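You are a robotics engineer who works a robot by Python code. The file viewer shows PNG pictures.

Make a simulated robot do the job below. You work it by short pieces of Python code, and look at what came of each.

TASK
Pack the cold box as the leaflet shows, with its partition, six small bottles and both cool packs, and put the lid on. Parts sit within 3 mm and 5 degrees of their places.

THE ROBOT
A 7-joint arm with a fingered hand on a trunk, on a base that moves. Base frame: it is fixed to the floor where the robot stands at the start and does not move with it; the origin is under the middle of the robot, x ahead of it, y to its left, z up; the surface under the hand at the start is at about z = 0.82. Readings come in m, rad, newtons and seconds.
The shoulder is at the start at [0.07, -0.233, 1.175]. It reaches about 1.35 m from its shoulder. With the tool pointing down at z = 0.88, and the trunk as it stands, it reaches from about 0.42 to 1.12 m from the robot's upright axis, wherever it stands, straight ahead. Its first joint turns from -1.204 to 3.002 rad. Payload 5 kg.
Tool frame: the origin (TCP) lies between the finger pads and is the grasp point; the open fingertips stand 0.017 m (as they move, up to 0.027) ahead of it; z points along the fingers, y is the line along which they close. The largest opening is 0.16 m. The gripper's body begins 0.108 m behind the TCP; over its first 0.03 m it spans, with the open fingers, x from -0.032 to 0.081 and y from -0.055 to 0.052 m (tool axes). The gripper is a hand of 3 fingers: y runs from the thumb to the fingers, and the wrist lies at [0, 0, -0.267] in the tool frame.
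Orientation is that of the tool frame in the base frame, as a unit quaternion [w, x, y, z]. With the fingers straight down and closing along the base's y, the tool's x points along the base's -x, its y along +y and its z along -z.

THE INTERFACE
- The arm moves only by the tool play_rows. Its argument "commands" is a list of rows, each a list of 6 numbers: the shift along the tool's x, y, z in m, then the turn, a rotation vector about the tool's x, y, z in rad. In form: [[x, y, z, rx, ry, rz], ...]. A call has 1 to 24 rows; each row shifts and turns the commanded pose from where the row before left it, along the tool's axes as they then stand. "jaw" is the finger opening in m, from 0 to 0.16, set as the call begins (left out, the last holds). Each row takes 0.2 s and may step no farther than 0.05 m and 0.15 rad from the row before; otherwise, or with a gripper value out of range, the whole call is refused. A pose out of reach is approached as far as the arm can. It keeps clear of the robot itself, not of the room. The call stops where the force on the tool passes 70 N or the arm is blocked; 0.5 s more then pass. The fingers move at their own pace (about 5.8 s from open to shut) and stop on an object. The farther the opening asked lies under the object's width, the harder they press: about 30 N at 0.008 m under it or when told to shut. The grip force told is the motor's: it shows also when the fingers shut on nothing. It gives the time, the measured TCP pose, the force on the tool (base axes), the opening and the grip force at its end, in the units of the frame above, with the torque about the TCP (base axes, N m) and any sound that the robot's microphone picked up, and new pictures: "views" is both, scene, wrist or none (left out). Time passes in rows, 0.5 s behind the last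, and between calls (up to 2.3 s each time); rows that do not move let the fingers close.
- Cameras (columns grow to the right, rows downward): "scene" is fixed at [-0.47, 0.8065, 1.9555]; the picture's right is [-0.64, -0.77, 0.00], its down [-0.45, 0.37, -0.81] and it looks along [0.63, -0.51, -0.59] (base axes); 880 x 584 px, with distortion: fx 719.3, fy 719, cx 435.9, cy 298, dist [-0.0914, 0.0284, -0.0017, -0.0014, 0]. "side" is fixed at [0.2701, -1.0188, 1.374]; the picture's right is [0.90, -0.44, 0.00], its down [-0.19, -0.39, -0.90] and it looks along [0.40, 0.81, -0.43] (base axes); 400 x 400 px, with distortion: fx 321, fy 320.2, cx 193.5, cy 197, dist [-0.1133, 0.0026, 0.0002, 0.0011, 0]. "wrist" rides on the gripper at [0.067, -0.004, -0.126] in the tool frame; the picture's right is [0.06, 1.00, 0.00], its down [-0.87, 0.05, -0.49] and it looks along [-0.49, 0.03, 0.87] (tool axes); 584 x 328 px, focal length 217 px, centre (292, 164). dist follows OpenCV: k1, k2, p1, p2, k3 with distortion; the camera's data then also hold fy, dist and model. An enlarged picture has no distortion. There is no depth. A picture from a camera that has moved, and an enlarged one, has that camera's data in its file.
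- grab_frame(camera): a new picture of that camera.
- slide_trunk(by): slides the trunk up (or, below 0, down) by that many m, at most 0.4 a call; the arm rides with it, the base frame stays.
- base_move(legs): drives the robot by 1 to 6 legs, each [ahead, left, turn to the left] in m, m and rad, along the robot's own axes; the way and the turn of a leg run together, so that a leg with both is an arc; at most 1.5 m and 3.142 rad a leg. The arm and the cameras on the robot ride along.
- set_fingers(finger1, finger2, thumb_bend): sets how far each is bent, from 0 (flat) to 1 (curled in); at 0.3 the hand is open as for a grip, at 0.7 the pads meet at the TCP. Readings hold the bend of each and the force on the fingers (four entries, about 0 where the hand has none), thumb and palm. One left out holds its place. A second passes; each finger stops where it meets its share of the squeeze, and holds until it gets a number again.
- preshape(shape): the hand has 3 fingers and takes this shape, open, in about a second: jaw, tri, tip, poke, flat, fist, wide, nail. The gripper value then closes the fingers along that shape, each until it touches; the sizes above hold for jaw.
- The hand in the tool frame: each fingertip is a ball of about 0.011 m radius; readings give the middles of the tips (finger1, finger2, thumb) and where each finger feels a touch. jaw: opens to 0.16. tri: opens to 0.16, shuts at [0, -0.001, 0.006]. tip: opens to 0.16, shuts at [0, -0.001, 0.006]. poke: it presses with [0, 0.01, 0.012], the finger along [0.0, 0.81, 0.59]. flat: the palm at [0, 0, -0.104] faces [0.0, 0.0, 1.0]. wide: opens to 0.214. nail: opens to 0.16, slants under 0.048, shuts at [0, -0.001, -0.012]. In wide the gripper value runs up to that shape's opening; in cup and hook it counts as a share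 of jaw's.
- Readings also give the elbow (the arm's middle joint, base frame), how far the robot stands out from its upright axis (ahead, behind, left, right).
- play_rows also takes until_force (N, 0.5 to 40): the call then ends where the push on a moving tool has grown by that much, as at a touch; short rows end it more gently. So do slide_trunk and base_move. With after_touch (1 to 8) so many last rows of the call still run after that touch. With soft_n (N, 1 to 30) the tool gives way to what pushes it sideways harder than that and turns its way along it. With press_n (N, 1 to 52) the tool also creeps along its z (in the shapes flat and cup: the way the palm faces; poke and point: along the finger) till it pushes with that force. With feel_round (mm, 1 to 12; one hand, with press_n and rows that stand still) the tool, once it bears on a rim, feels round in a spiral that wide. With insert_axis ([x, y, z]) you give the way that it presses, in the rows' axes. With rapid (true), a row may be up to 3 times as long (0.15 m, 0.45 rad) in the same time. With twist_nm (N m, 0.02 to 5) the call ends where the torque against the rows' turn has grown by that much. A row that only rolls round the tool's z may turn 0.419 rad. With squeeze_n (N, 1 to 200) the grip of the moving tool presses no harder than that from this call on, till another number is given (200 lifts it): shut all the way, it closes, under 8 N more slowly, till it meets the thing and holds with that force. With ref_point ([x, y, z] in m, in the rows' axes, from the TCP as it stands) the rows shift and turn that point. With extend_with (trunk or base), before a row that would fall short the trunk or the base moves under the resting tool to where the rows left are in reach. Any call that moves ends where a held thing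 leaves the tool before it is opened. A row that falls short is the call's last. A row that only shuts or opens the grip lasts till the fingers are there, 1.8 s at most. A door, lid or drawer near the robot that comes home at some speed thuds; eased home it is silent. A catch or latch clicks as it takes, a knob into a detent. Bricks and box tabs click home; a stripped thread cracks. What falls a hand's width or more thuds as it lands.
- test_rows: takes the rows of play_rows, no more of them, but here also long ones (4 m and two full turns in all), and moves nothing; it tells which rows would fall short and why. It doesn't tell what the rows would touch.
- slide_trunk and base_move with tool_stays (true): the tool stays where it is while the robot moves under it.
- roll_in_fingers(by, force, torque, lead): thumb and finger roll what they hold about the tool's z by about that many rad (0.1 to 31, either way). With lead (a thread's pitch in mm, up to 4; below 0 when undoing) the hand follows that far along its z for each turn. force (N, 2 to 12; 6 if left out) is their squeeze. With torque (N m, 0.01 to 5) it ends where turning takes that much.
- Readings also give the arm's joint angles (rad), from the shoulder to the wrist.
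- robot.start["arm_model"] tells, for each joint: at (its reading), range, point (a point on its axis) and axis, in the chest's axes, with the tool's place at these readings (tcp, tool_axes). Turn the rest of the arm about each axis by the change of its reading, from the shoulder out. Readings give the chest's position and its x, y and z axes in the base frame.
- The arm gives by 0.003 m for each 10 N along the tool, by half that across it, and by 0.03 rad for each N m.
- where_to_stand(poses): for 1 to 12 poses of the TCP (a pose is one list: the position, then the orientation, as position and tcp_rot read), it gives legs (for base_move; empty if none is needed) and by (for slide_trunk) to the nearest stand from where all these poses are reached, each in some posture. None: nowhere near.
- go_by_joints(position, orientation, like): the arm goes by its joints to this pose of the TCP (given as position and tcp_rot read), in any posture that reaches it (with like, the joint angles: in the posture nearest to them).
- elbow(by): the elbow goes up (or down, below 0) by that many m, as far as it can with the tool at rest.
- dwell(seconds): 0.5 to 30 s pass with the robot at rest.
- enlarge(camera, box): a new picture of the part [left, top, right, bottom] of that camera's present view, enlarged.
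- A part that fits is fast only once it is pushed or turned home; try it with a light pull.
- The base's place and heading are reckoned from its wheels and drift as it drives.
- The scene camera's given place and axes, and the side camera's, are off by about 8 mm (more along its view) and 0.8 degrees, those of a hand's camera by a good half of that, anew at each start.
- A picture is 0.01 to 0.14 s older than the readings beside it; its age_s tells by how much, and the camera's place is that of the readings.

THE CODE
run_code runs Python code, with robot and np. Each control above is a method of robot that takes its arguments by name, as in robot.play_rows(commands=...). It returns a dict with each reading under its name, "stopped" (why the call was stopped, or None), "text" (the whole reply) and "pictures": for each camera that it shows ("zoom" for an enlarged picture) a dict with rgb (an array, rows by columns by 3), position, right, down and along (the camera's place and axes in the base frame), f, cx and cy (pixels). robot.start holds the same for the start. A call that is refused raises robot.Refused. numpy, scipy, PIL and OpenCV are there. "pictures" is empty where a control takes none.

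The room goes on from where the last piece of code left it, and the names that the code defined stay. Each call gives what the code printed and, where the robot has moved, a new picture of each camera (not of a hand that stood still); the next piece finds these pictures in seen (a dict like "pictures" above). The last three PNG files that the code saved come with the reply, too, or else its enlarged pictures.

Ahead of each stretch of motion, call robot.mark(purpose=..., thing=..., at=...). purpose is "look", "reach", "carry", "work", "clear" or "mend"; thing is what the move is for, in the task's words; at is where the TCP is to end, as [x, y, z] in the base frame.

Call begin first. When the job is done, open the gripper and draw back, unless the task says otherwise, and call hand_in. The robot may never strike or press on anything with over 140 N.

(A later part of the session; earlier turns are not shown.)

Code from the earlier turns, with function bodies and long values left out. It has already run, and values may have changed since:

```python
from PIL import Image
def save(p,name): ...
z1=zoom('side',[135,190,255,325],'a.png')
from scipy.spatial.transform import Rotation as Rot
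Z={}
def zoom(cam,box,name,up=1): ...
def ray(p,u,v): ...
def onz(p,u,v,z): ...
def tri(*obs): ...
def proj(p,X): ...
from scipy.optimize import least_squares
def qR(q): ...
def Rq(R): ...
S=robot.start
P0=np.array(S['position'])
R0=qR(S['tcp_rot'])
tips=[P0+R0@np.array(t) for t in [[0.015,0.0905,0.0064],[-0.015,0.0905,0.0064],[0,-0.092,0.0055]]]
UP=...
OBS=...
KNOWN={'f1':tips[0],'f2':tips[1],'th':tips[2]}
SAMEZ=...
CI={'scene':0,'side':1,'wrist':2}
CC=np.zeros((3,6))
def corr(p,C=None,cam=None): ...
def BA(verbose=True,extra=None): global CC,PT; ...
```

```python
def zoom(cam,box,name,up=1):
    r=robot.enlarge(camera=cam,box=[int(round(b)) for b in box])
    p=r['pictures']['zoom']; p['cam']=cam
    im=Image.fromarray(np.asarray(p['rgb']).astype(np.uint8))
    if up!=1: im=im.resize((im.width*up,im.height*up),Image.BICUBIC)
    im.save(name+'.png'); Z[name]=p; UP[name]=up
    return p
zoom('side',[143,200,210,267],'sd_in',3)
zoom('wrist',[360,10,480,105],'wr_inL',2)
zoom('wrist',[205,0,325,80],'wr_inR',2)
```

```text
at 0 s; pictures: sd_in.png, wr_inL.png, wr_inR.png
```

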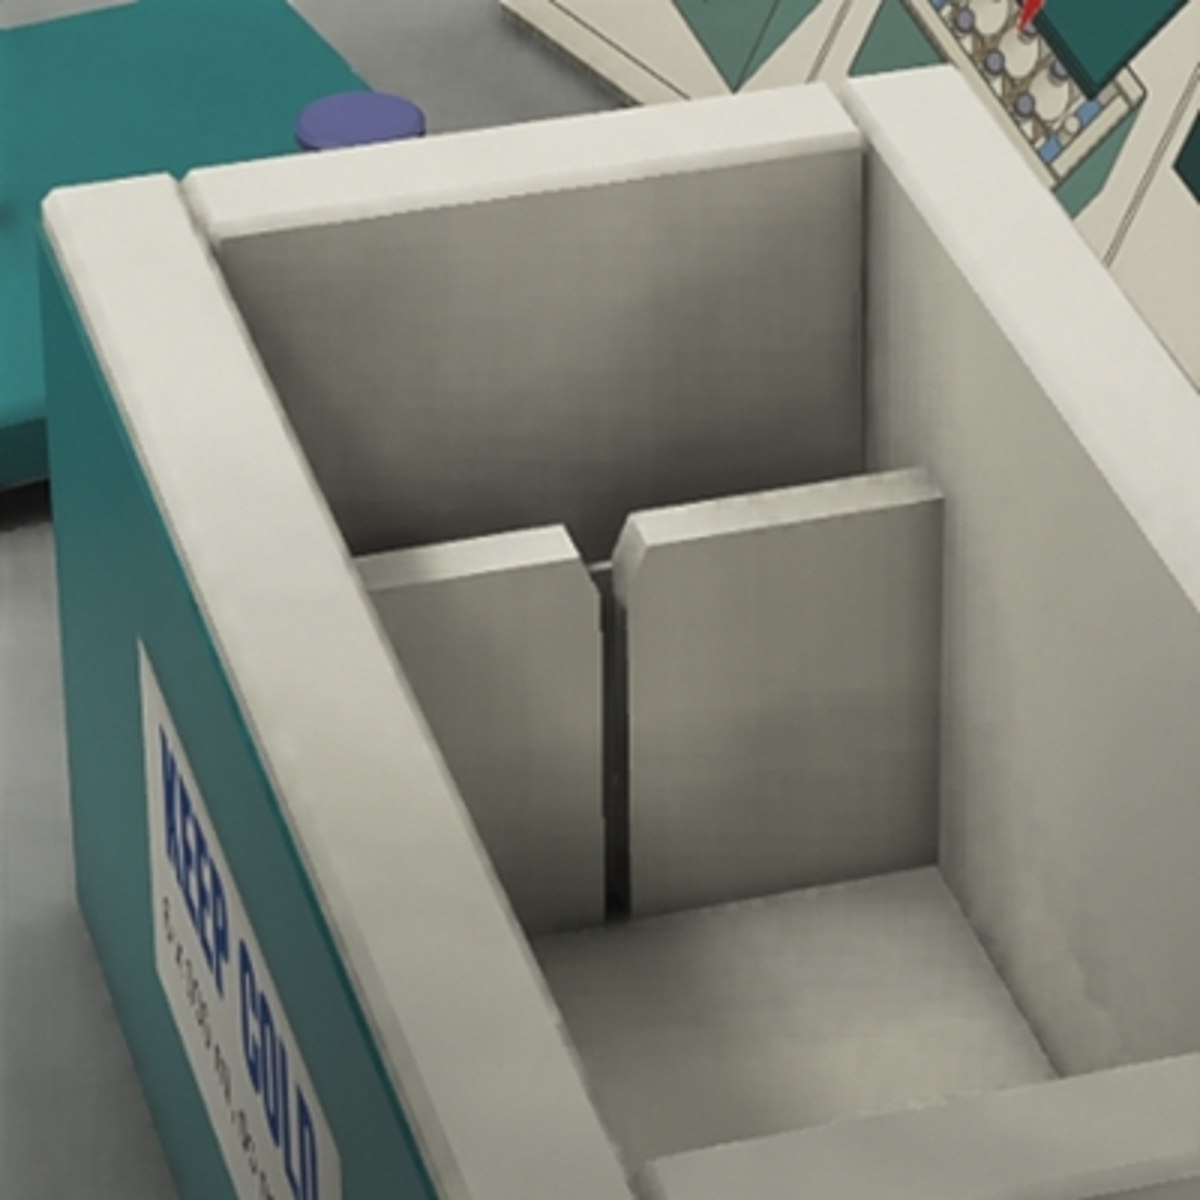

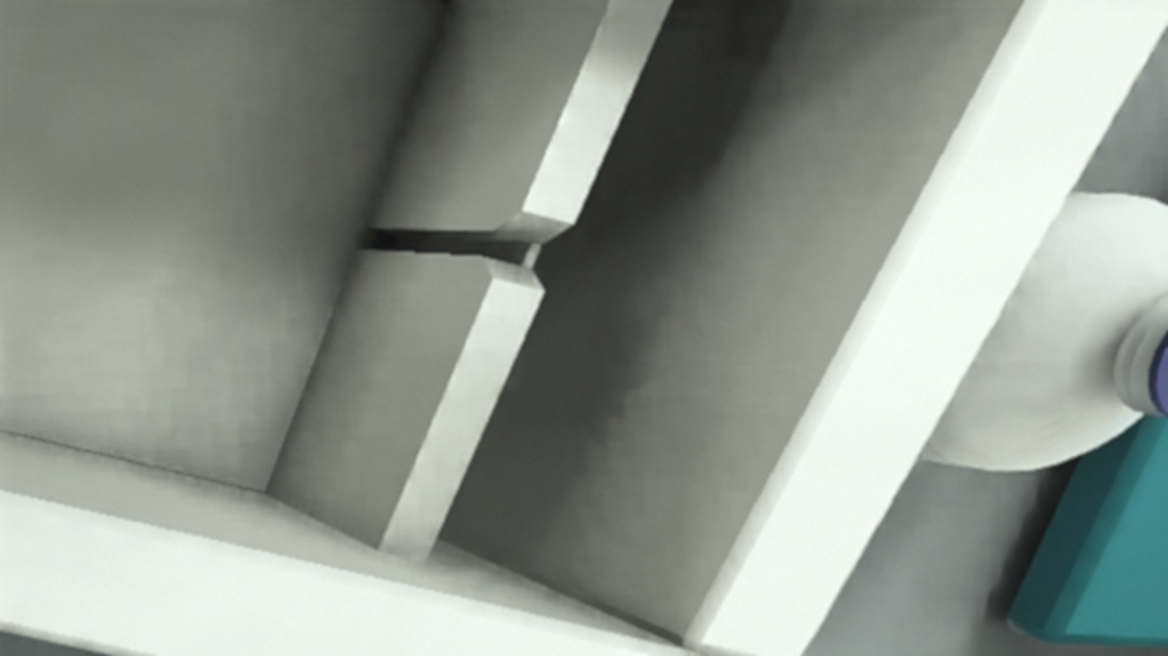

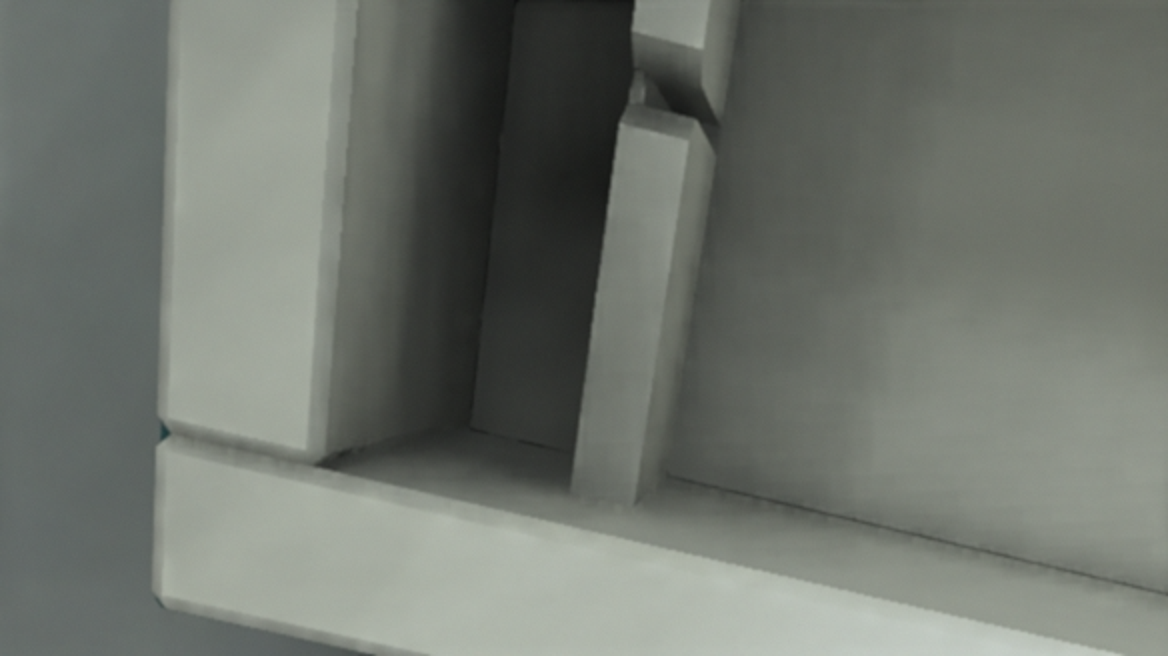

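```python
OBS.update({
'gLn_i':[('sd_in',579,560),('wr_inL',523,211)],
'gLn_o':[('sd_in',562,524),('wr_inL',575,223)],
'gLf_i':[('sd_in',647,548),('wr_inL',492,279)],
'gLf_o':[('sd_in',629,514),('wr_inL',544,291)],
'wLf_i':[('sd_in',944,496),('wr_inL',379,548)],
'wLf_o':[('sd_in',922,465),('wr_inL',427,561)],
'wLf_b':[('sd_in',938,866),('wr_inL',267,492)],
})
OBS['iFL']=[('sd_in',863,148),('wr_inL',684,640)]
OBS['FL']=[('sc_box',118,178),('sd_in',955,66),('wr_box',877,450)]
OBS['b6']=[('sc_box',98,354),('sd_in',360,118),('wr_box',1146,222)]
OBS['NLb']=[('sc_box',281,553),('sd_in',78,900)]
SAMEZ.append(['gLn_i','gLn_o','gLf_i','gLf_o','wLf_i','wLf_o'])
BA(False)
def cz(n,u,v,z): return onz(corr(Z[n]),u/UP[n],v/UP[n],z)
for k in ['FL','FR','NL','NRg','NLb','iFL','gLn_i','gLn_o','gLf_i','gLf_o','wLf_i','wLf_o','wLf_b']: print(k,PT[k])
zt=PT['gLn_i'][2]
gR=[cz('wr_inR',*uv,zt) for uv in [(703,48),(632,33),(689,138),(619,122)]]
print(np.array(gR))
gL=np.mean([PT[k] for k in ['gLn_i','gLn_o','gLf_i','gLf_o']],0);gR=np.mean(gR,0)
print(gL,gR,(gL+gR)/2,np.linalg.norm(gL-gR),np.degrees(np.arctan2(*(gL-gR)[[1,0]])))
print(cz('wr_inR',470,428,PT['wLf_b'][2]),cz('wr_inR',667,474,PT['wLf_b'][2]))
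# lid
print('lid',tri((corr(Z['sc_lid']),68,182),(corr(Z['sd_lid']),686/2,233/2)),tri((corr(Z['sc_lid']),545,540),(corr(Z['sd_lid']),29/2,373/2)))
print('handle',tri((corr(Z['sc_lid']),502,298),(corr(Z['sd_rack']),744/3,979/3)),tri((corr(Z['sc_lid']),490,283),(corr(Z['sd_rack']),757/3,953/3)))
print('leaflet',tri((corr(z1|{'cam':'side'}),341,181),(corr(Z['wr_bot']),884/2,139/2)))
```

```text
[[-0.0064 -0.0012 -0.0078 -0.0122 -0.0004  0.0001]
 [ 0.0068 -0.0027  0.0013 -0.0002  0.0074 -0.0084]
 [-0.0008 -0.0039  0.0003 -0.0052  0.0005 -0.0058]] 13.898661551209623
FL [ 0.6606 -0.2788  0.9553]
FR [ 0.6204 -0.5575  0.9553]
NL [ 0.5126 -0.2571  0.9554]
NRg [ 0.4709 -0.5367  0.9506]
NLb [ 0.5107 -0.2562  0.8219]
iFL [ 0.6361 -0.2951  0.9534]
gLn_i [ 0.5729 -0.3248  0.9101]
gLn_o [ 0.5742 -0.3148  0.9102]
gLf_i [ 0.5837 -0.3267  0.9101]
gLf_o [ 0.5851 -0.3165  0.9102]
wLf_i [ 0.6317 -0.3334  0.9103]
wLf_o [ 0.6333 -0.3231  0.9102]
wLf_b [ 0.6321 -0.3324  0.8398]
[[ 0.5492 -0.4877  0.9101]
 [ 0.5482 -0.4977  0.9101]
 [ 0.5598 -0.4893  0.9101]
 [ 0.5586 -0.4994  0.9101]]
[ 0.579  -0.3207  0.9102] [ 0.554  -0.4935  0.9101] [ 0.5665 -0.4071  0.9101] 0.1746227195016013 81.75727356306992
[ 0.6029 -0.5333  0.8398] [ 0.6082 -0.4959  0.8398]
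lid (array([0.645 , 0.0152, 0.8462]), [0.0, 0.0]) (array([0.3683, 0.0059, 0.8465]), [0.1, 0.1])
handle (array([ 0.4638, -0.0579,  0.8642]), [0.7, 0.7]) (array([ 0.4681, -0.0559,  0.8693]), [1.3, 1.3])
leaflet (array([ 0.7609, -0.3909,  0.8244]), [0.9, 0.9])
at 0 s; pictures: none, as the robot has not moved
```

```python
RD=np.diag([-1.,1.,-1.])
def Rz(deg): return Rot.from_euler('z',deg,degrees=True).as_matrix()
def Ry(deg): return Rz(deg)@RD
CMD=[P0.copy(),R0.copy()]
def rows_from(poses,start=None):
    p,R=start or CMD; out=[]
    for p2,R2 in poses:
        out.append([float(a) for a in np.r_[R.T@(np.asarray(p2)-p),Rot.from_matrix(R.T@R2).as_rotvec()]]); p,R=np.asarray(p2,float),R2
    return out
for k in ['Lr','Ll','c1r','c1l','c2r','c2l','p1','p2','s1b','s2b']: print(k,PT[k])
LC=(PT['Lr']+PT['Ll'])/2
print(LC,np.degrees(np.arctan2(*(PT['Ll']-PT['Lr'])[[1,0]])))
for yaw in (-82.5,97.5):
    r=robot.test_rows(commands=rows_from([([LC[0],LC[1],1.05],Ry(yaw)),([LC[0],LC[1],0.885],Ry(yaw)),([LC[0],LC[1],1.05],Ry(yaw)),([0.5665,-0.4071,1.05],Ry(yaw-15.7)),([0.5665,-0.4071,0.9],Ry(yaw-15.7))]))
    print(yaw,r['text'])
poses=[list(p)+Rq(Ry(y)) for p,y in [([LC[0],LC[1],0.885],-82.5),([LC[0],LC[1],1.03],-82.5),([0.5665,-0.4071,0.9],-98),([0.5665,-0.4071,0.9],-8),([0.5764,0.2125,0.92],-82),([0.937,-0.467,0.92],-8),([0.906,-0.577,0.92],-8),([0.51,-0.06,0.86],-20)]]
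print(robot.where_to_stand(poses=[[float(a) for a in p] for p in poses])['text'])
```

```text
Lr [0.3943 0.1021 0.897 ]
Ll [0.372  0.2721 0.8967]
c1r [0.4314 0.1428 0.8969]
c1l [0.418  0.2419 0.8968]
c2r [0.4727 0.148  0.8968]
c2l [0.4597 0.2471 0.8968]
p1 [0.5195 0.2047 0.931 ]
p2 [0.5764 0.2123 0.931 ]
s1b [0.3855 0.1583 0.8618]
s2b [0.378  0.2142 0.8613]
[0.3831 0.1871 0.8969] 97.45215850856
-82.5 would fall short: row 1, 2, 3, 4 (row 1: joint 2, 5 at its end (1 is at the shoulder); short by 0.284 m and 0.593 rad; another posture of the arm reaches the last pose; with extend_with the robot looks for a place from which the rows are in reach)
fingertips at the last pose, as now bent (base frame): [[0.657, -0.405, 0.895], [0.653, -0.435, 0.895], [0.475, -0.394, 0.897]]
97.5 would fall short: row 1, 2, 3, 4 (row 1: joint 2, 5 at its end (1 is at the shoulder); short by 0.284 m and 0.698 rad; another posture of the arm reaches the last pose; with extend_with the robot looks for a place from which the rows are in reach)
fingertips at the last pose, as now bent (base frame): [[0.474, -0.409, 0.895], [0.479, -0.379, 0.895], [0.657, -0.42, 0.897]]
legs: [[0.0, 0.0, 0.262]]
by: 0.0
at 0 s; pictures: scene, wrist, side
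```

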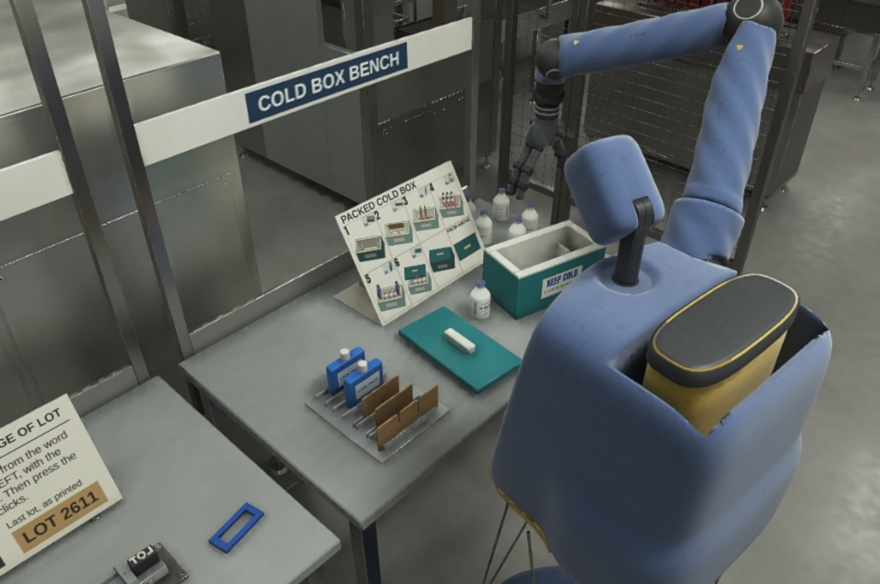

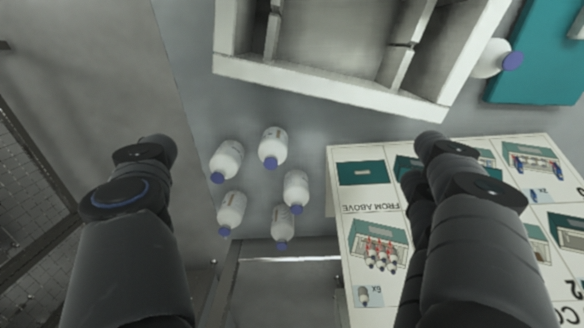

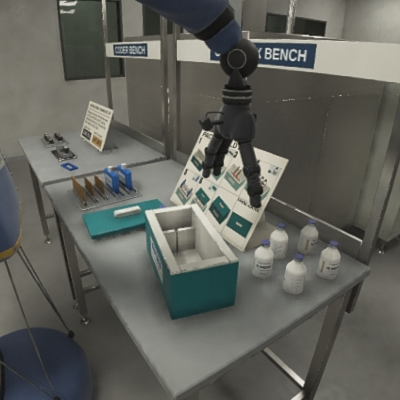

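```python
AM=S['arm_model'];q0=np.array(AM['at']);QR=np.array(AM['range']);AP=np.array(AM['point']);AX=np.array(AM['axis']);AX/=np.linalg.norm(AX,axis=1)[:,None]
def rv(a,t):
    K=np.array([[0,-a[2],a[1]],[a[2],0,-a[0]],[-a[1],a[0],0]]);return np.eye(3)+np.sin(t)*K+(1-np.cos(t))*K@K
def FK(q):
    R=np.eye(3);t=np.zeros(3);ps=[];ax=[]
    for i in range(7):
        ps.append(R@AP[i]+t);ax.append(R@AX[i])
        Ri=rv(AX[i],q[i]-q0[i]); t=t+R@(AP[i]-Ri@AP[i]);R=R@Ri
    return R@np.array(AM['tcp'])+t,R@np.array(AM['tool_axes']).T,np.array(ps),np.array(ax)
QM=QR.mean(1);QH=(QR[:,1]-QR[:,0])/2
def IK(p,R,q,n=60):
    q=q.copy()
    for it in range(n):
        pp,RR,ps,ax=FK(q)
        e=np.r_[p-pp,Rot.from_matrix(R@RR.T).as_rotvec()]
        J=np.r_[np.cross(ax,pp-ps).T,ax.T]
        Ji=J.T@np.linalg.inv(J@J.T+1e-5*np.eye(6))
        g=-((q-QM)/QH)**7/QH
        dq=Ji@e+(np.eye(7)-Ji@J)@g*(0.15 if it<n-4 else 0)
        q+=dq*min(1,0.25/np.abs(dq).max()) if np.abs(dq).max()>0 else 0
    return q,np.linalg.norm(e),ps
TG=[([0.383,0.187,0.885],-82),([0.383,0.187,1.0],-82),([0.48,-0.1,1.06],-90),([0.5665,-0.4071,1.07],-98),([0.5665,-0.4071,0.9],-98),([0.5665,-0.4071,0.9],-8),([0.5764,0.2125,1.03],-82),([0.937,-0.467,0.92],-8),([0.906,-0.577,1.06],-8)]
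def evalstand(bx,by,h,dz,pr=False):
    ch=np.array([bx+0.004,by-0.005,1.174+dz]);m=[]
    for p,y in TG:
        q,e,ps=IK(Rz(-h)@(np.array(p)-ch),Ry(y-h),q0)
        m.append(np.min(QH-np.abs(q-QM)) if e<1e-3 else -9)
        if pr: print(p,y,q.round(2),'elbow',ps[3].round(2),'wrist',ps[5].round(2))
    return np.round(m,2)
for st in [(0,0,0,0),(0,0,0,0.15),(0,0,0,0.3),(0,0,15,0),(0,0,30,0),(0,0,45,0),(0,0,15,.15),(0,0,30,.15),(-.15,0,0,0),(-.15,0,0,0.15),(-.15,0,20,0),(-.15,0,20,0.15)]:
    print(st,evalstand(*st))
```

```text
(0, 0, 0, 0) [-0.74 -0.74 -0.38  0.27  0.23  0.26 -0.54 -0.02 -0.02]
(0, 0, 0, 0.15) [-0.67 -0.74 -0.43  0.23  0.24  0.29 -0.56 -0.07  0.06]
(0, 0, 0, 0.3) [-0.65 -0.66 -0.39  0.24 -0.01  0.   -0.58 -0.25 -0.03]
(0, 0, 15, 0) [-0.9  -0.89 -0.47  0.23  0.16  0.16 -0.39  0.25  0.2 ]
(0, 0, 30, 0) [-1.05 -1.04 -0.5   0.17  0.11  0.11 -0.5   0.44  0.31]
(0, 0, 45, 0) [-1.17 -1.15 -0.44 -0.04  0.08  0.08 -0.58  0.44  0.28]
(0, 0, 15, 0.15) [-0.84 -0.89 -0.52  0.16  0.22  0.22 -0.42  0.16  0.32]
(0, 0, 30, 0.15) [-0.99 -1.05 -0.52  0.11  0.17  0.17 -0.54  0.56  0.48]
(-0.15, 0, 0, 0) [-0.53 -0.5  -0.07  0.16  0.23  0.21 -0.58 -0.35 -0.27]
(-0.15, 0, 0, 0.15) [-0.55 -0.53 -0.12  0.23  0.12  0.14 -0.57 -0.34 -0.25]
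(-0.15, 0, 20, 0) [-0.56 -0.54 -0.16  0.29  0.36  0.44 -0.19  0.1   0.09]
(-0.15, 0, 20, 0.15) [-0.52 -0.56 -0.21  0.36  0.39  0.5  -0.19 -0.06  0.14]
at 0 s; pictures: none, as the robot has not moved
```

```python
rng=np.random.default_rng(0)
def IKb(p,R,q):
    def f(q):
        pp,RR,ps,ax=FK(q)
        return np.r_[(p-pp)*100,Rot.from_matrix(R@RR.T).as_rotvec()*30,0.1*((q-QM)/QH)**5]
    s=least_squares(f,np.clip(q,QR[:,0]+1e-3,QR[:,1]-1e-3),bounds=(QR[:,0],QR[:,1]),max_nfev=40)
    return s.x,np.linalg.norm(s.fun[:6])
def allsol(p,y,st,N=14):
    bx,by,h,dz=st;ch=np.array([bx+0.004,by-0.005,1.174+dz]);out=[]
    for i in range(N):
        q,e,ps=IK(Rz(-h)@(np.array(p)-ch),Ry(y-h),QM+QH*rng.uniform(-.8,.8,7),80)
        m=np.min(QH-np.abs(q-QM))
        if e<1e-3 and m>-0.1 and not any(np.abs(q-o[1]).max()<0.5 for o in out): out.append((m,q,ps))
    return sorted(out,key=lambda o:-o[0])
import time;t=time.time()
for st in [(0,0,0,0),(0,0,15,0.2),(0,0,15,0.35)]:
    print(st)
    for p,y in [TG[i] for i in (0,1,4,7)]:
        for m,q,ps in allsol(p,y,st): print('  ',p,y,round(m,2),q.round(2),'elbow',ps[3].round(2))
print(time.time()-t)
```

```text
(0, 0, 0, 0)
   [0.383, 0.187, 0.885] -82 0.26 [ 2.1  -0.08 -1.8   2.26 -1.03  0.24 -2.51] elbow [ 0.55 -0.15  0.27]
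   [0.383, 0.187, 1.0] -82 0.26 [ 2.47 -0.03 -1.86  2.25 -0.74  0.5  -2.48] elbow [ 0.42 -0.17  0.43]
   [0.5665, -0.4071, 0.9] -98 0.23 [-0.59  2.19  0.46  2.25 -1.08  0.26  2.77] elbow [ 0.28 -0.67  0.27]
   [0.5665, -0.4071, 0.9] -98 0.11 [ 2.29  1.12 -2.28  2.24 -1.35  0.21  2.74] elbow [ 0.29 -0.72  0.17]
   [0.5665, -0.4071, 0.9] -98 -0.06 [ 2.38 -0.27  2.4   2.26  0.69  0.31  3.06] elbow [ 0.46 -0.1   0.38]
   [0.937, -0.467, 0.92] -8 0.31 [ 2.   -0.08  2.26  1.19  1.12  0.63  2.18] elbow [ 0.59 -0.21  0.22]
   [0.937, -0.467, 0.92] -8 0.19 [ 2.01  0.61 -2.31  1.15 -1.28  0.52  0.62] elbow [ 0.51 -0.53  0.18]
   [0.937, -0.467, 0.92] -8 -0.02 [-1.06  2.59  0.63  1.19 -1.11  0.64  0.72] elbow [ 0.51 -0.5   0.22]
(0, 0, 15, 0.2)
   [0.383, 0.187, 1.0] -82 0.16 [ 1.96  0.08 -1.98  2.35 -1.03  0.03 -2.39] elbow [ 0.59 -0.23  0.2 ]
   [0.5665, -0.4071, 0.9] -98 0.26 [-0.5   1.84 -0.03  2.25 -1.   -0.12  2.68] elbow [ 0.17 -0.77  0.12]
   [0.5665, -0.4071, 0.9] -98 0.13 [ 1.08  1.55 -1.38  2.24 -1.34 -0.19  2.64] elbow [ 0.11 -0.79 -0.01]
   [0.5665, -0.4071, 0.9] -98 0.09 [ 0.3   1.53 -0.57  2.24 -1.38 -0.19  2.64] elbow [ 0.11 -0.79 -0.03]
   [0.5665, -0.4071, 0.9] -98 -0.02 [ 1.87 -0.02  2.18  2.26  0.91 -0.11  3.02] elbow [ 0.61 -0.24  0.15]
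   [0.937, -0.467, 0.92] -8 0.32 [1.83 0.17 2.24 1.33 0.92 0.41 1.99] elbow [ 0.6  -0.35  0.12]
   [0.937, -0.467, 0.92] -8 0.24 [ 1.73  1.05 -2.09  1.27 -1.23  0.19  0.63] elbow [ 0.37 -0.7   0.04]
   [0.937, -0.467, 0.92] -8 0.08 [-1.07  2.31  0.28  1.36 -0.72  0.49  0.94] elbow [ 0.42 -0.63  0.16]
(0, 0, 15, 0.35)
   [0.383, 0.187, 0.885] -82 0.36 [ 1.46  0.06 -2.17  2.07 -1.07 -0.38 -2.64] elbow [ 0.62 -0.23 -0.08]
   [0.383, 0.187, 0.885] -82 -0.01 [ 0.03  0.15 -0.88  2.1   0.28 -2.02  0.76] elbow [ 0.11 -0.28 -0.56]
   [0.383, 0.187, 1.0] -82 0.29 [ 1.66  0.05 -2.09  2.22 -1.09 -0.23 -2.5 ] elbow [ 0.63 -0.22  0.03]
   [0.5665, -0.4071, 0.9] -98 -0.04 [-0.03 -0.06  0.71  2.11 -0.05 -2.05 -0.27] elbow [ 0.08 -0.22 -0.56]
   [0.5665, -0.4071, 0.9] -98 -0.06 [ 1.44 -0.13  2.11  2.07  1.14 -0.37 -3.06] elbow [ 0.62 -0.19 -0.09]
   [0.937, -0.467, 0.92] -8 0.34 [1.47 0.13 2.03 1.12 1.13 0.1  2.25] elbow [ 0.61 -0.34 -0.07]
   [0.937, -0.467, 0.92] -8 0.26 [ 1.28  1.01 -1.66  1.09 -1.21  0.02  0.5 ] elbow [ 0.38 -0.68 -0.09]
2.480262041091919
at 0 s; pictures: none, as the robot has not moved
```

```python
qB=np.array([2.1,0.3,-2.0,2.2,-1.0,0.24,0.3])
TG=[([0.383,0.187,0.885],97),([0.383,0.187,1.0],97),([0.48,-0.1,1.06],90),([0.5665,-0.4071,1.07],82),([0.5665,-0.4071,0.9],82),([0.53,-0.46,0.94],-8),([0.53,-0.46,1.08],-8),([0.551,-0.512,0.94],172),([0.551,-0.512,1.08],172),([0.5764,0.2125,1.03],97),([0.937,-0.467,0.92],-8),([0.906,-0.577,1.06],-8),([0.51,-0.06,0.86],0)]
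def evalstand(bx,by,h,dz,qs,pr=False):
    ch=np.array([bx+0.004,by-0.005,1.174+dz]);m=[]
    for p,y in TG:
        q,e,ps=IK(Rz(-h)@(np.array(p)-ch),Ry(y-h),qs)
        m.append(np.min((QH-np.abs(q-QM))[:6]) if e<1e-3 else -9)
        if pr: print(p,y,q.round(2),'elbow',ps[3].round(2),'wrist',ps[5].round(2))
    return np.round(m,2)
for st in [(0,0,0,-.1),(0,0,0,0),(0,0,0,0.1),(0,0,0,0.2),(0,0,0,0.3),(0,0,15,0),(0,0,15,.15),(0,0,15,.3),(-.1,0,0,0),(-.1,0,0,0.15),(-.1,-.1,0,0),(-.1,-.2,0,0.0),(-.1,-.2,0,0.15)]:
    print('B',st,evalstand(*st,qB))
best=[]
for bx in (-.1,0):
  for by in (0.1,0.2,0.3,0.4,0.5):
    for h in (-40,-20,0,20):
      for dz in (0,0.15):
        m=evalstand(bx,by,h,dz,q0);best.append((m.min(),(bx,by,h,dz),m))
for b in sorted(best,key=lambda b:-b[0])[:6]: print('A',b)
```

```text
B (0, 0, 0, -0.1) [ 0.27  0.33  0.2   0.02  0.08 -0.03 -0.05 -0.06 -0.13  0.4   0.14 -0.16  0.15]
B (0, 0, 0, 0) [ 0.26  0.27  0.11  0.05  0.12  0.01 -0.04 -0.03 -0.07  0.41  0.19  0.04  0.15]
B (0, 0, 0, 0.1) [ 0.27  0.26  0.06  0.09  0.18  0.07 -0.01  0.04 -0.05  0.38  0.23  0.14  0.19]
B (0, 0, 0, 0.2) [0.25 0.28 0.06 0.14 0.25 0.17 0.04 0.16 0.01 0.36 0.28 0.19 0.28]
B (0, 0, 0, 0.3) [0.26 0.25 0.11 0.2  0.35 0.29 0.13 0.31 0.11 0.34 0.34 0.25 0.36]
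B (0, 0, 15, 0) [ 0.14  0.16 -0.02 -0.29 -0.26  0.16 -0.66  0.26 -0.69  0.39  0.1  -0.07  0.01]
B (0, 0, 15, 0.15) [ 0.21  0.15 -0.09 -0.3   0.03 -0.01  0.16  0.03  0.26  0.4   0.2   0.05  0.11]
B (0, 0, 15, 0.3) [ 0.36  0.24 -0.02 -0.01  0.37  0.29  0.01  0.28  0.04  0.39  0.34  0.18  0.3 ]
B (-0.1, 0, 0, 0) [ 0.39  0.42  0.32  0.11  0.17  0.1   0.05  0.08  0.03  0.38  0.05 -0.41  0.36]
B (-0.1, 0, 0, 0.15) [0.34 0.37 0.27 0.16 0.25 0.18 0.1  0.18 0.08 0.37 0.23 0.04 0.36]
B (-0.1, -0.1, 0, 0) [ 0.23  0.27  0.37  0.18  0.23  0.17  0.13  0.15  0.1   0.21  0.17 -0.12  0.39]
B (-0.1, -0.2, 0, 0.0) [0.07 0.11 0.4  0.25 0.29 0.24 0.2  0.22 0.17 0.01 0.21 0.02 0.4 ]
B (-0.1, -0.2, 0, 0.15) [0.04 0.06 0.42 0.28 0.32 0.28 0.25 0.27 0.22 0.02 0.25 0.2  0.38]
A (np.float64(-0.05), (-0.1, 0.2, 20, 0), array([-0.05, -0.03,  0.14,  0.25,  0.42,  0.37,  0.22,  0.28,  0.18,  0.09,  0.14,  0.21,  0.14]))
A (np.float64(-0.06), (-0.1, 0.2, 20, 0.15), array([-0.02, -0.04,  0.09,  0.4 ,  0.56,  0.53,  0.38,  0.4 ,  0.29,  0.09, -0.06,  0.09,  0.22]))
A (np.float64(-0.08), (-0.1, 0.1, 20, 0), array([-0.08, -0.03,  0.12,  0.26,  0.43,  0.38,  0.23,  0.32,  0.21, -0.05,  0.21,  0.18,  0.13]))
A (np.float64(-0.15), (-0.1, 0.1, 20, 0.15), array([-0.15, -0.1 ,  0.06,  0.41,  0.49,  0.47,  0.39,  0.42,  0.32, -0.05,  0.02,  0.21,  0.18]))
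A (np.float64(-0.16), (0, 0.3, 0, 0), array([-0.16, -0.13,  0.13,  0.27,  0.41,  0.41,  0.26,  0.25,  0.16, -0.04, -0.03,  0.03,  0.11]))
A (np.float64(-0.17), (0, 0.3, 0, 0.15), array([-0.16, -0.15,  0.07,  0.4 ,  0.5 ,  0.54,  0.42,  0.33,  0.26, -0.07, -0.17, -0.08,  0.19]))
at 0 s; pictures: none, as the robot has not moved
```

```python
def show(r):
    global LAST
    LAST=r
    R=qR(r['tcp_rot']);e=Rot.from_matrix(R@RD.T).as_euler('zyx',degrees=True)
    print('t',r['clock'],'stop',r['stopped'],'pos',r['position'],'yaw/tilt',e.round(2),'F',r['contact_force'],'T',r['torque'],'w',r['gripper_width'],'g',r['grasp_force'])
    print('   q',r['joint angles'],'tips',r['fingertips'],'ff',r['finger forces'],'err mm',((np.array(r['position'])-CMD[0])*1000).round(1))
    for k in r:
        if k not in S: print('   ',k,r[k])
robot.mark(purpose='reach',thing='long partition strip',at=[float(LC[0]),float(LC[1]),0.888])
r=robot.slide_trunk(by=0.3,tool_stays=True);show(r);print(r['text'])
ch=np.array(r['chest position']);CA=np.array(r['chest axes'])
q,e,ps=IK(CA@(np.array([LC[0],LC[1]-0.03,1.06])-ch),CA@Ry(97.45),qB);print(q,e,ps[3]+ch)
print(robot.test_rows(commands=rows_from([([LC[0],LC[1],1.05],Ry(97.45)),([LC[0],LC[1],0.885],Ry(97.45))]))['text'])
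```

```text
t 5.0 stop None pos [0.652, -0.4658, 1.0912] yaw/tilt [-0.    0.11  0.11] F [0.0, 0.5, -0.2] T [-0.01, -0.04, -0.02] w 0.1599 g 0.1
   q [-0.759, 2.33, 0.288, 2.019, -0.803, 0.227, 0.948] tips [[0.0151, 0.0893, 0.0068], [-0.015, 0.0903, 0.0068], [0.0005, -0.0924, 0.0058]] ff [0.0, 0.0, 0.0, 0.0, 0.0, 0.0] err mm [-0.6 -1.2 -0.9]
clock: 5.0
position: [0.652, -0.4658, 1.0912]
tcp_rot: [-0.001, 0.0, 1.0, 0.001]
contact_force: [0.0, 0.5, -0.2]
torque: [-0.01, -0.04, -0.02]
gripper_width: 0.1599
grasp_force: 0.1
shape: jaw
bend: [0.3, 0.3, 0.3]
finger forces: [0.0, 0.0, 0.0, 0.0, 0.0, 0.0]
fingertips: [[0.0151, 0.0893, 0.0068], [-0.015, 0.0903, 0.0068], [0.0005, -0.0924, 0.0058]]
joint angles: [-0.759, 2.33, 0.288, 2.019, -0.803, 0.227, 0.948]
elbow: [0.3676, -0.629, 1.7328]
trunk travel left (down, up): [-0.865, 0.075]
robot x, y, heading: [-0.0005, 0.0011, 0.0]
stands out: [0.711, 0.28, 0.28, 0.743]
chest position: [0.0064, -0.006, 1.4724]
chest axes: [[1.0, 0.0, -0.0038], [0.0, 1.0, 0.0051], [0.0038, -0.0051, 1.0]]
[ 1.8729 -0.1006 -1.9457  2.2634 -1.0715 -0.0134  0.6021] 3.9741590367294333e-16 [ 0.6064 -0.1416  1.6275]
would fall short: row 1, 2 (row 1: joint 1, 2 at its end (1 is at the shoulder); short by 0.362 m and 0.855 rad; another posture of the arm reaches the last pose; with extend_with the robot looks for a place from which the rows are in reach)
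fingertips at the last pose, as now bent (base frame): [[0.295, 0.161, 0.878], [0.291, 0.191, 0.878], [0.474, 0.199, 0.881]]
at 5 s; pictures: scene, wrist, side
```

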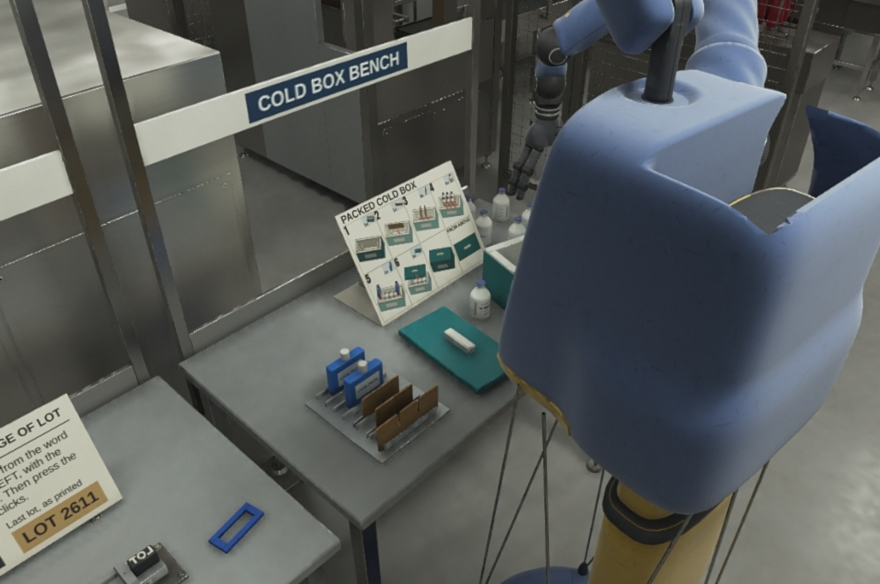

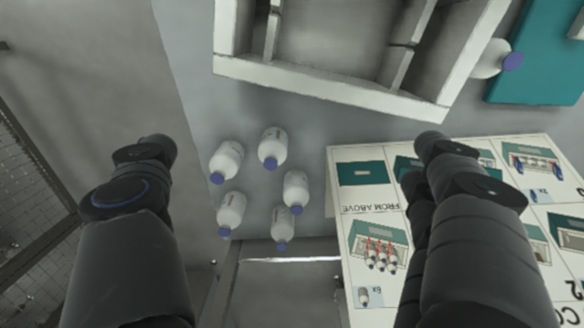

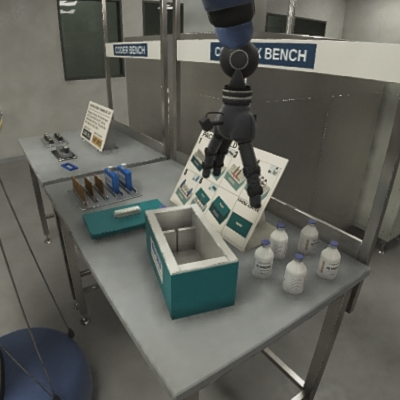

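```python
sp=dict(S['pictures']['scene'],cam='scene');sdp=dict(S['pictures']['side'],cam='side')
tr=tri((corr(sp),451,161),(corr(Z['sd_hand']),738/2,450/2));print(tr, onz(corr(sp),335,216,tr[0][2]),onz(corr(sp),383,326,0.823))
qa=np.array(r['joint angles'])
for s in np.linspace(0,1,11):
    pp,RR,ps,ax=FK(qa+(q-qa)*s);print(round(s,1),CA.T@pp+ch,(CA.T@RR)[:,2].round(2),'elbow',(ps[3]+ch).round(2))
```

```text
(array([ 0.9065, -0.3715,  1.0841]), [1.2, 1.2]) [0.8538 0.042  1.0841] [0.7061 0.0201 0.823 ]
0.0 [ 0.6512 -0.4602  1.0969] [ 0. -0. -1.] elbow [ 0.37 -0.63  1.74]
0.1 [ 0.5989 -0.5559  1.106 ] [ 0.08  0.08 -0.99] elbow [ 0.24 -0.72  1.7 ]
0.2 [ 0.5527 -0.5618  1.066 ] [ 0.14  0.23 -0.96] elbow [ 0.14 -0.78  1.61]
0.3 [ 0.5408 -0.482   1.0133] [ 0.18  0.42 -0.89] elbow [ 0.11 -0.8   1.48]
0.4 [ 0.5572 -0.3377  0.9878] [ 0.16  0.61 -0.78] elbow [ 0.14 -0.78  1.35]
0.5 [ 0.5711 -0.1618  1.0078] [ 0.06  0.75 -0.66] elbow [ 0.24 -0.73  1.26]
0.6 [0.5517 0.0084 1.0592] [-0.09  0.79 -0.6 ] elbow [ 0.37 -0.64  1.23]
0.7 [0.4919 0.1397 1.1072] [-0.25  0.73 -0.64] elbow [ 0.5  -0.54  1.26]
0.8 [0.4159 0.21   1.1205] [-0.32  0.55 -0.77] elbow [ 0.59 -0.41  1.36]
0.9 [0.3675 0.2126 1.0948] [-0.25  0.3  -0.92] elbow [ 0.63 -0.28  1.49]
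1.0 [0.3831 0.1571 1.06  ] [ 0.  0. -1.] elbow [ 0.61 -0.14  1.63]
at 5 s; pictures: none, as the robot has not moved
```

```python
def pathinfo(qa,qb):
    o=[]
    for s in np.linspace(0,1,21):
        pp,RR,ps,ax=FK(qa+(qb-qa)*s);pp=CA.T@pp+ch;RR=CA.T@RR
        o.append([*pp,min((pp+RR@np.array(t))[2] for t in [[.03,.1,.017],[-.03,.1,.017],[0,-.1,.017]]),np.degrees(np.arccos(-RR[2,2]))])
    o=np.array(o);return o[:,2].min().round(3),o[:,3].min().round(3),o[:,0].max().round(3),o[:,1].min().round(3),o[:,1].max().round(3),o[:,4].max().round()
for tp in [(0.39,0.13,1.12),(0.39,0.13,1.18),(0.42,0.05,1.15),(0.42,0.05,1.2),(0.5,-0.1,1.15),(0.55,-0.25,1.12),(0.6,-0.35,1.12)]:
  for yaw in (97.45,):
    p=CA@(np.array(tp)-ch);R=CA@Ry(yaw)
    for q5 in (-1.1,-1.38):
        def f(q):
            pp,RR,ps,ax=FK(q);return np.r_[(p-pp)*100,Rot.from_matrix(R@RR.T).as_rotvec()*30,(q[4]-q5)]
        s=least_squares(f,q);print(tp,s.x.round(2),pathinfo(qa,s.x))
```

```text
(0.39, 0.13, 1.12) [ 1.95 -0.01 -1.87  2.33 -1.1   0.08  0.6 ] (np.float64(1.029), np.float64(0.952), np.float64(0.651), np.float64(-0.562), np.float64(0.187), np.float64(53.0))
(0.39, 0.13, 1.12) [ 1.73  0.03 -1.69  2.32 -1.38  0.04  0.58] (np.float64(1.003), np.float64(0.928), np.float64(0.651), np.float64(-0.567), np.float64(0.153), np.float64(47.0))
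(0.39, 0.13, 1.18) [ 2.04  0.03 -1.79  2.35 -1.1   0.2   0.62] (np.float64(1.068), np.float64(0.992), np.float64(0.651), np.float64(-0.555), np.float64(0.18), np.float64(55.0))
(0.39, 0.13, 1.18) [ 1.82  0.05 -1.6   2.34 -1.38  0.17  0.6 ] (np.float64(1.043), np.float64(0.97), np.float64(0.651), np.float64(-0.56), np.float64(0.151), np.float64(49.0))
(0.42, 0.05, 1.15) [ 2.01  0.18 -1.89  2.42 -1.1   0.12  0.5 ] (np.float64(1.051), np.float64(0.978), np.float64(0.651), np.float64(-0.56), np.float64(0.11), np.float64(50.0))
(0.42, 0.05, 1.15) [ 1.78  0.22 -1.67  2.41 -1.38  0.1   0.49] (np.float64(1.033), np.float64(0.962), np.float64(0.651), np.float64(-0.563), np.float64(0.074), np.float64(44.0))
(0.42, 0.05, 1.2) [ 2.08  0.21 -1.83  2.42 -1.1   0.22  0.5 ] (np.float64(1.083), np.float64(1.01), np.float64(0.651), np.float64(-0.554), np.float64(0.104), np.float64(52.0))
(0.42, 0.05, 1.2) [ 1.86  0.24 -1.61  2.42 -1.38  0.21  0.5 ] (np.float64(1.066), np.float64(0.995), np.float64(0.651), np.float64(-0.556), np.float64(0.072), np.float64(46.0))
(0.5, -0.1, 1.15) [ 2.07  0.52 -2.07  2.42 -1.1   0.11  0.12] (np.float64(1.046), np.float64(0.98), np.float64(0.651), np.float64(-0.578), np.float64(-0.041), np.float64(41.0))
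(0.5, -0.1, 1.15) [ 1.82  0.59 -1.77  2.41 -1.38  0.1   0.11] (np.float64(1.042), np.float64(0.98), np.float64(0.651), np.float64(-0.582), np.float64(-0.082), np.float64(34.0))
(0.55, -0.25, 1.12) [ 2.13  0.8  -2.29  2.34 -1.1   0.07 -0.28] (np.float64(1.02), np.float64(0.962), np.float64(0.651), np.float64(-0.612), np.float64(-0.19), np.float64(32.0))
(0.55, -0.25, 1.12) [ 1.84  0.91 -1.89  2.33 -1.38  0.04 -0.29] (np.float64(1.03), np.float64(0.98), np.float64(0.651), np.float64(-0.617), np.float64(-0.24), np.float64(24.0))
(0.6, -0.35, 1.12) [ 2.22  0.92 -2.43  2.2  -1.1   0.12 -0.55] (np.float64(1.006), np.float64(0.955), np.float64(0.651), np.float64(-0.644), np.float64(-0.287), np.float64(29.0))
(0.6, -0.35, 1.12) [ 1.9   1.05 -1.98  2.19 -1.38  0.06 -0.59] (np.float64(1.027), np.float64(0.986), np.float64(0.651), np.float64(-0.652), np.float64(-0.342), np.float64(20.0))
at 5 s; pictures: none, as the robot has not moved
```

```python
tp=np.array([0.43,0.05,1.2])
r=robot.go_by_joints(position=tp.tolist(),orientation=[float(a) for a in Rq(Ry(97.45))],like=[2.08,0.21,-1.83,2.41,-1.1,0.22,0.5])
CMD[:]=[tp,Ry(97.45)];show(r);print(r['text'])
print(robot.test_rows(commands=rows_from([([LC[0],LC[1],0.95],Ry(97.45)),([LC[0],LC[1],0.885],Ry(97.45)),([LC[0],LC[1],1.0],Ry(97.45)),([0.5,-0.1,1.05],Ry(90)),([0.5665,-0.4071,1.05],Ry(81.8)),([0.5665,-0.4071,0.9],Ry(81.8))]))['text'])
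```

```text
t 18.8 stop None pos [0.4305, 0.0492, 1.1986] yaw/tilt [97.46 -0.08  0.09] F [-0.1, -0.2, -0.2] T [0.02, 0.0, 0.03] w 0.16 g 0.1
   q [2.101, 0.204, -1.85, 2.41, -1.08, 0.227, 0.489] tips [[0.0153, 0.0905, 0.0063], [-0.0149, 0.0897, 0.0061], [0.0005, -0.0924, 0.0058]] ff [0.1, 0.1, 0.1, 0.1, 0.0, 0.1] err mm [ 0.5 -0.8 -1.4]
clock: 18.8
position: [0.4305, 0.0492, 1.1986]
tcp_rot: [-0.001, 0.752, -0.66, 0.0]
contact_force: [-0.1, -0.2, -0.2]
torque: [0.02, 0.0, 0.03]
gripper_width: 0.16
grasp_force: 0.1
shape: jaw
bend: [0.3, 0.3, 0.3]
finger forces: [0.1, 0.1, 0.1, 0.1, 0.0, 0.1]
fingertips: [[0.0153, 0.0905, 0.0063], [-0.0149, 0.0897, 0.0061], [0.0005, -0.0924, 0.0058]]
joint angles: [2.101, 0.204, -1.85, 2.41, -1.08, 0.227, 0.489]
elbow: [0.5562, -0.3109, 1.748]
trunk travel left (down, up): [-0.865, 0.075]
robot x, y, heading: [-0.0005, 0.0011, 0.0]
stands out: [0.661, 0.28, 0.28, 0.412]
chest position: [0.0064, -0.0039, 1.4728]
chest axes: [[1.0, 0.0, -0.004], [0.0, 1.0, 0.0021], [0.004, -0.0021, 1.0]]
every row is in reach
fingertips at the last pose, as now bent (base frame): [[0.475, -0.409, 0.894], [0.479, -0.379, 0.894], [0.657, -0.42, 0.895]]
at 19 s; pictures: scene, wrist, side
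```

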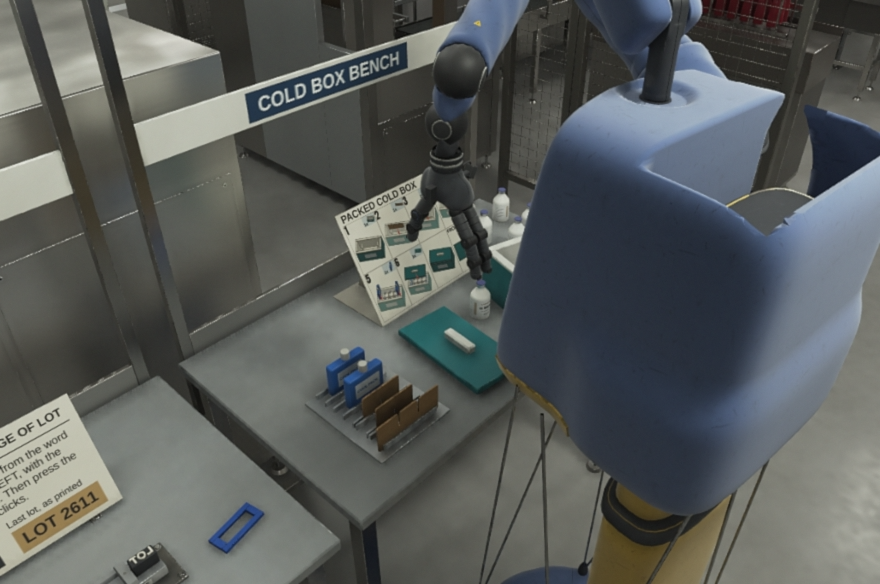

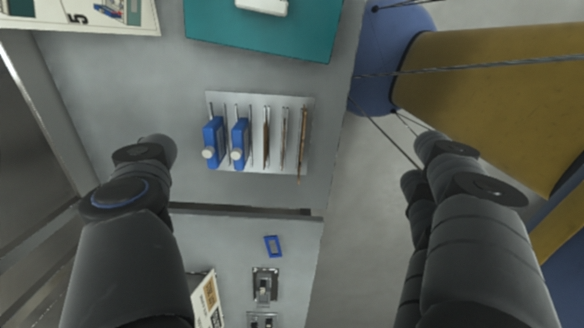

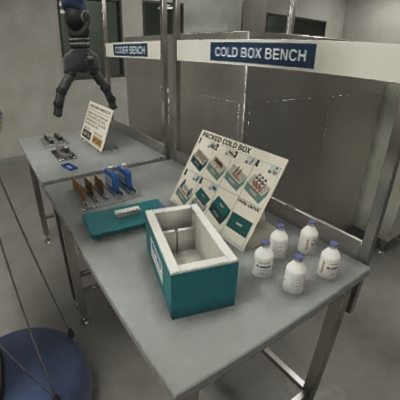

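```python
from PIL import ImageDraw
def tipsW(r=None):
    r=r or LAST; return np.array(r['position'])+np.array(r['fingertips'])@qR(r['tcp_rot']).T
def overlay(name,pts=(),circles=(),lines=(),out=None):
    p=corr(Z[name]);up=UP[name]
    im=Image.fromarray(np.asarray(p['rgb']).astype(np.uint8));im=im.resize((im.width*up,im.height*up),Image.BICUBIC);d=ImageDraw.Draw(im)
    for X in pts:
        u,v=proj(p,X)*up-0.5;d.line([u-5,v,u+5,v],fill=(255,0,0));d.line([u,v-5,u,v+5],fill=(255,0,0))
    for X,rad in circles:
        w=np.asarray(X)-p['position'];L=np.linalg.norm(w);w/=L;a=np.cross(w,[0.1,0.2,1]);a/=np.linalg.norm(a);b=np.cross(w,a)
        for t in np.linspace(0,2*np.pi,48):
            u,v=proj(p,X+rad*(a*np.cos(t)+b*np.sin(t)))*up-0.5;d.ellipse([u-1,v-1,u+1,v+1],fill=(255,255,0))
    for A,B in lines:
        for s in np.linspace(0,1,max(3,int(np.linalg.norm(np.array(A)-B)/0.003))):
            u,v=proj(p,np.array(A)*(1-s)+np.array(B)*s)*up-0.5;d.ellipse([u-.7,v-.7,u+.7,v+.7],fill=(255,0,0))
    im.save((out or name)+'.png')
zoom('wrist',[195,85,325,190],'wr_rack',2);overlay('wr_rack',[PT[k] for k in ['Lr','Ll','c1r','c1l','c2r','c2l','p1','p2','rkNR','rkNL']])
zoom('scene',[395,190,510,290],'sc_h2',1);overlay('sc_h2',circles=[(t,.011) for t in tipsW()])
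zoom('side',[45,50,125,130],'sd_h2',2);overlay('sd_h2',circles=[(t,.011) for t in tipsW()])
for n in ['sc_h2','sd_h2']: print(proj(corr(Z[n]),tipsW())*UP[n])
print({k:(proj(corr(Z['wr_rack']),PT[k])*2).round() for k in ['Lr','Ll','c1r','c1l','c2r','c2l','p1','p2','rkNR','rkNL']})
```

```text
[[634.1723 450.9015]
 [572.5086 487.6186]
 [205.8446 265.9103]]
[[170.0068 636.0759]
 [150.8959 620.2156]
 [693.6194 577.8561]]
{'Lr': array([871., 179.]), 'Ll': array([828., 617.]), 'c1r': array([734., 276.]), 'c1l': array([723., 531.]), 'c2r': array([609., 267.]), 'c2l': array([609., 524.]), 'p1': array([432., 439.]), 'p2': array([255., 429.]), 'rkNR': array([930.,  74.]), 'rkNL': array([877., 559.])}
at 19 s; pictures: wr_rack.png, sc_h2.png, sd_h2.png
```

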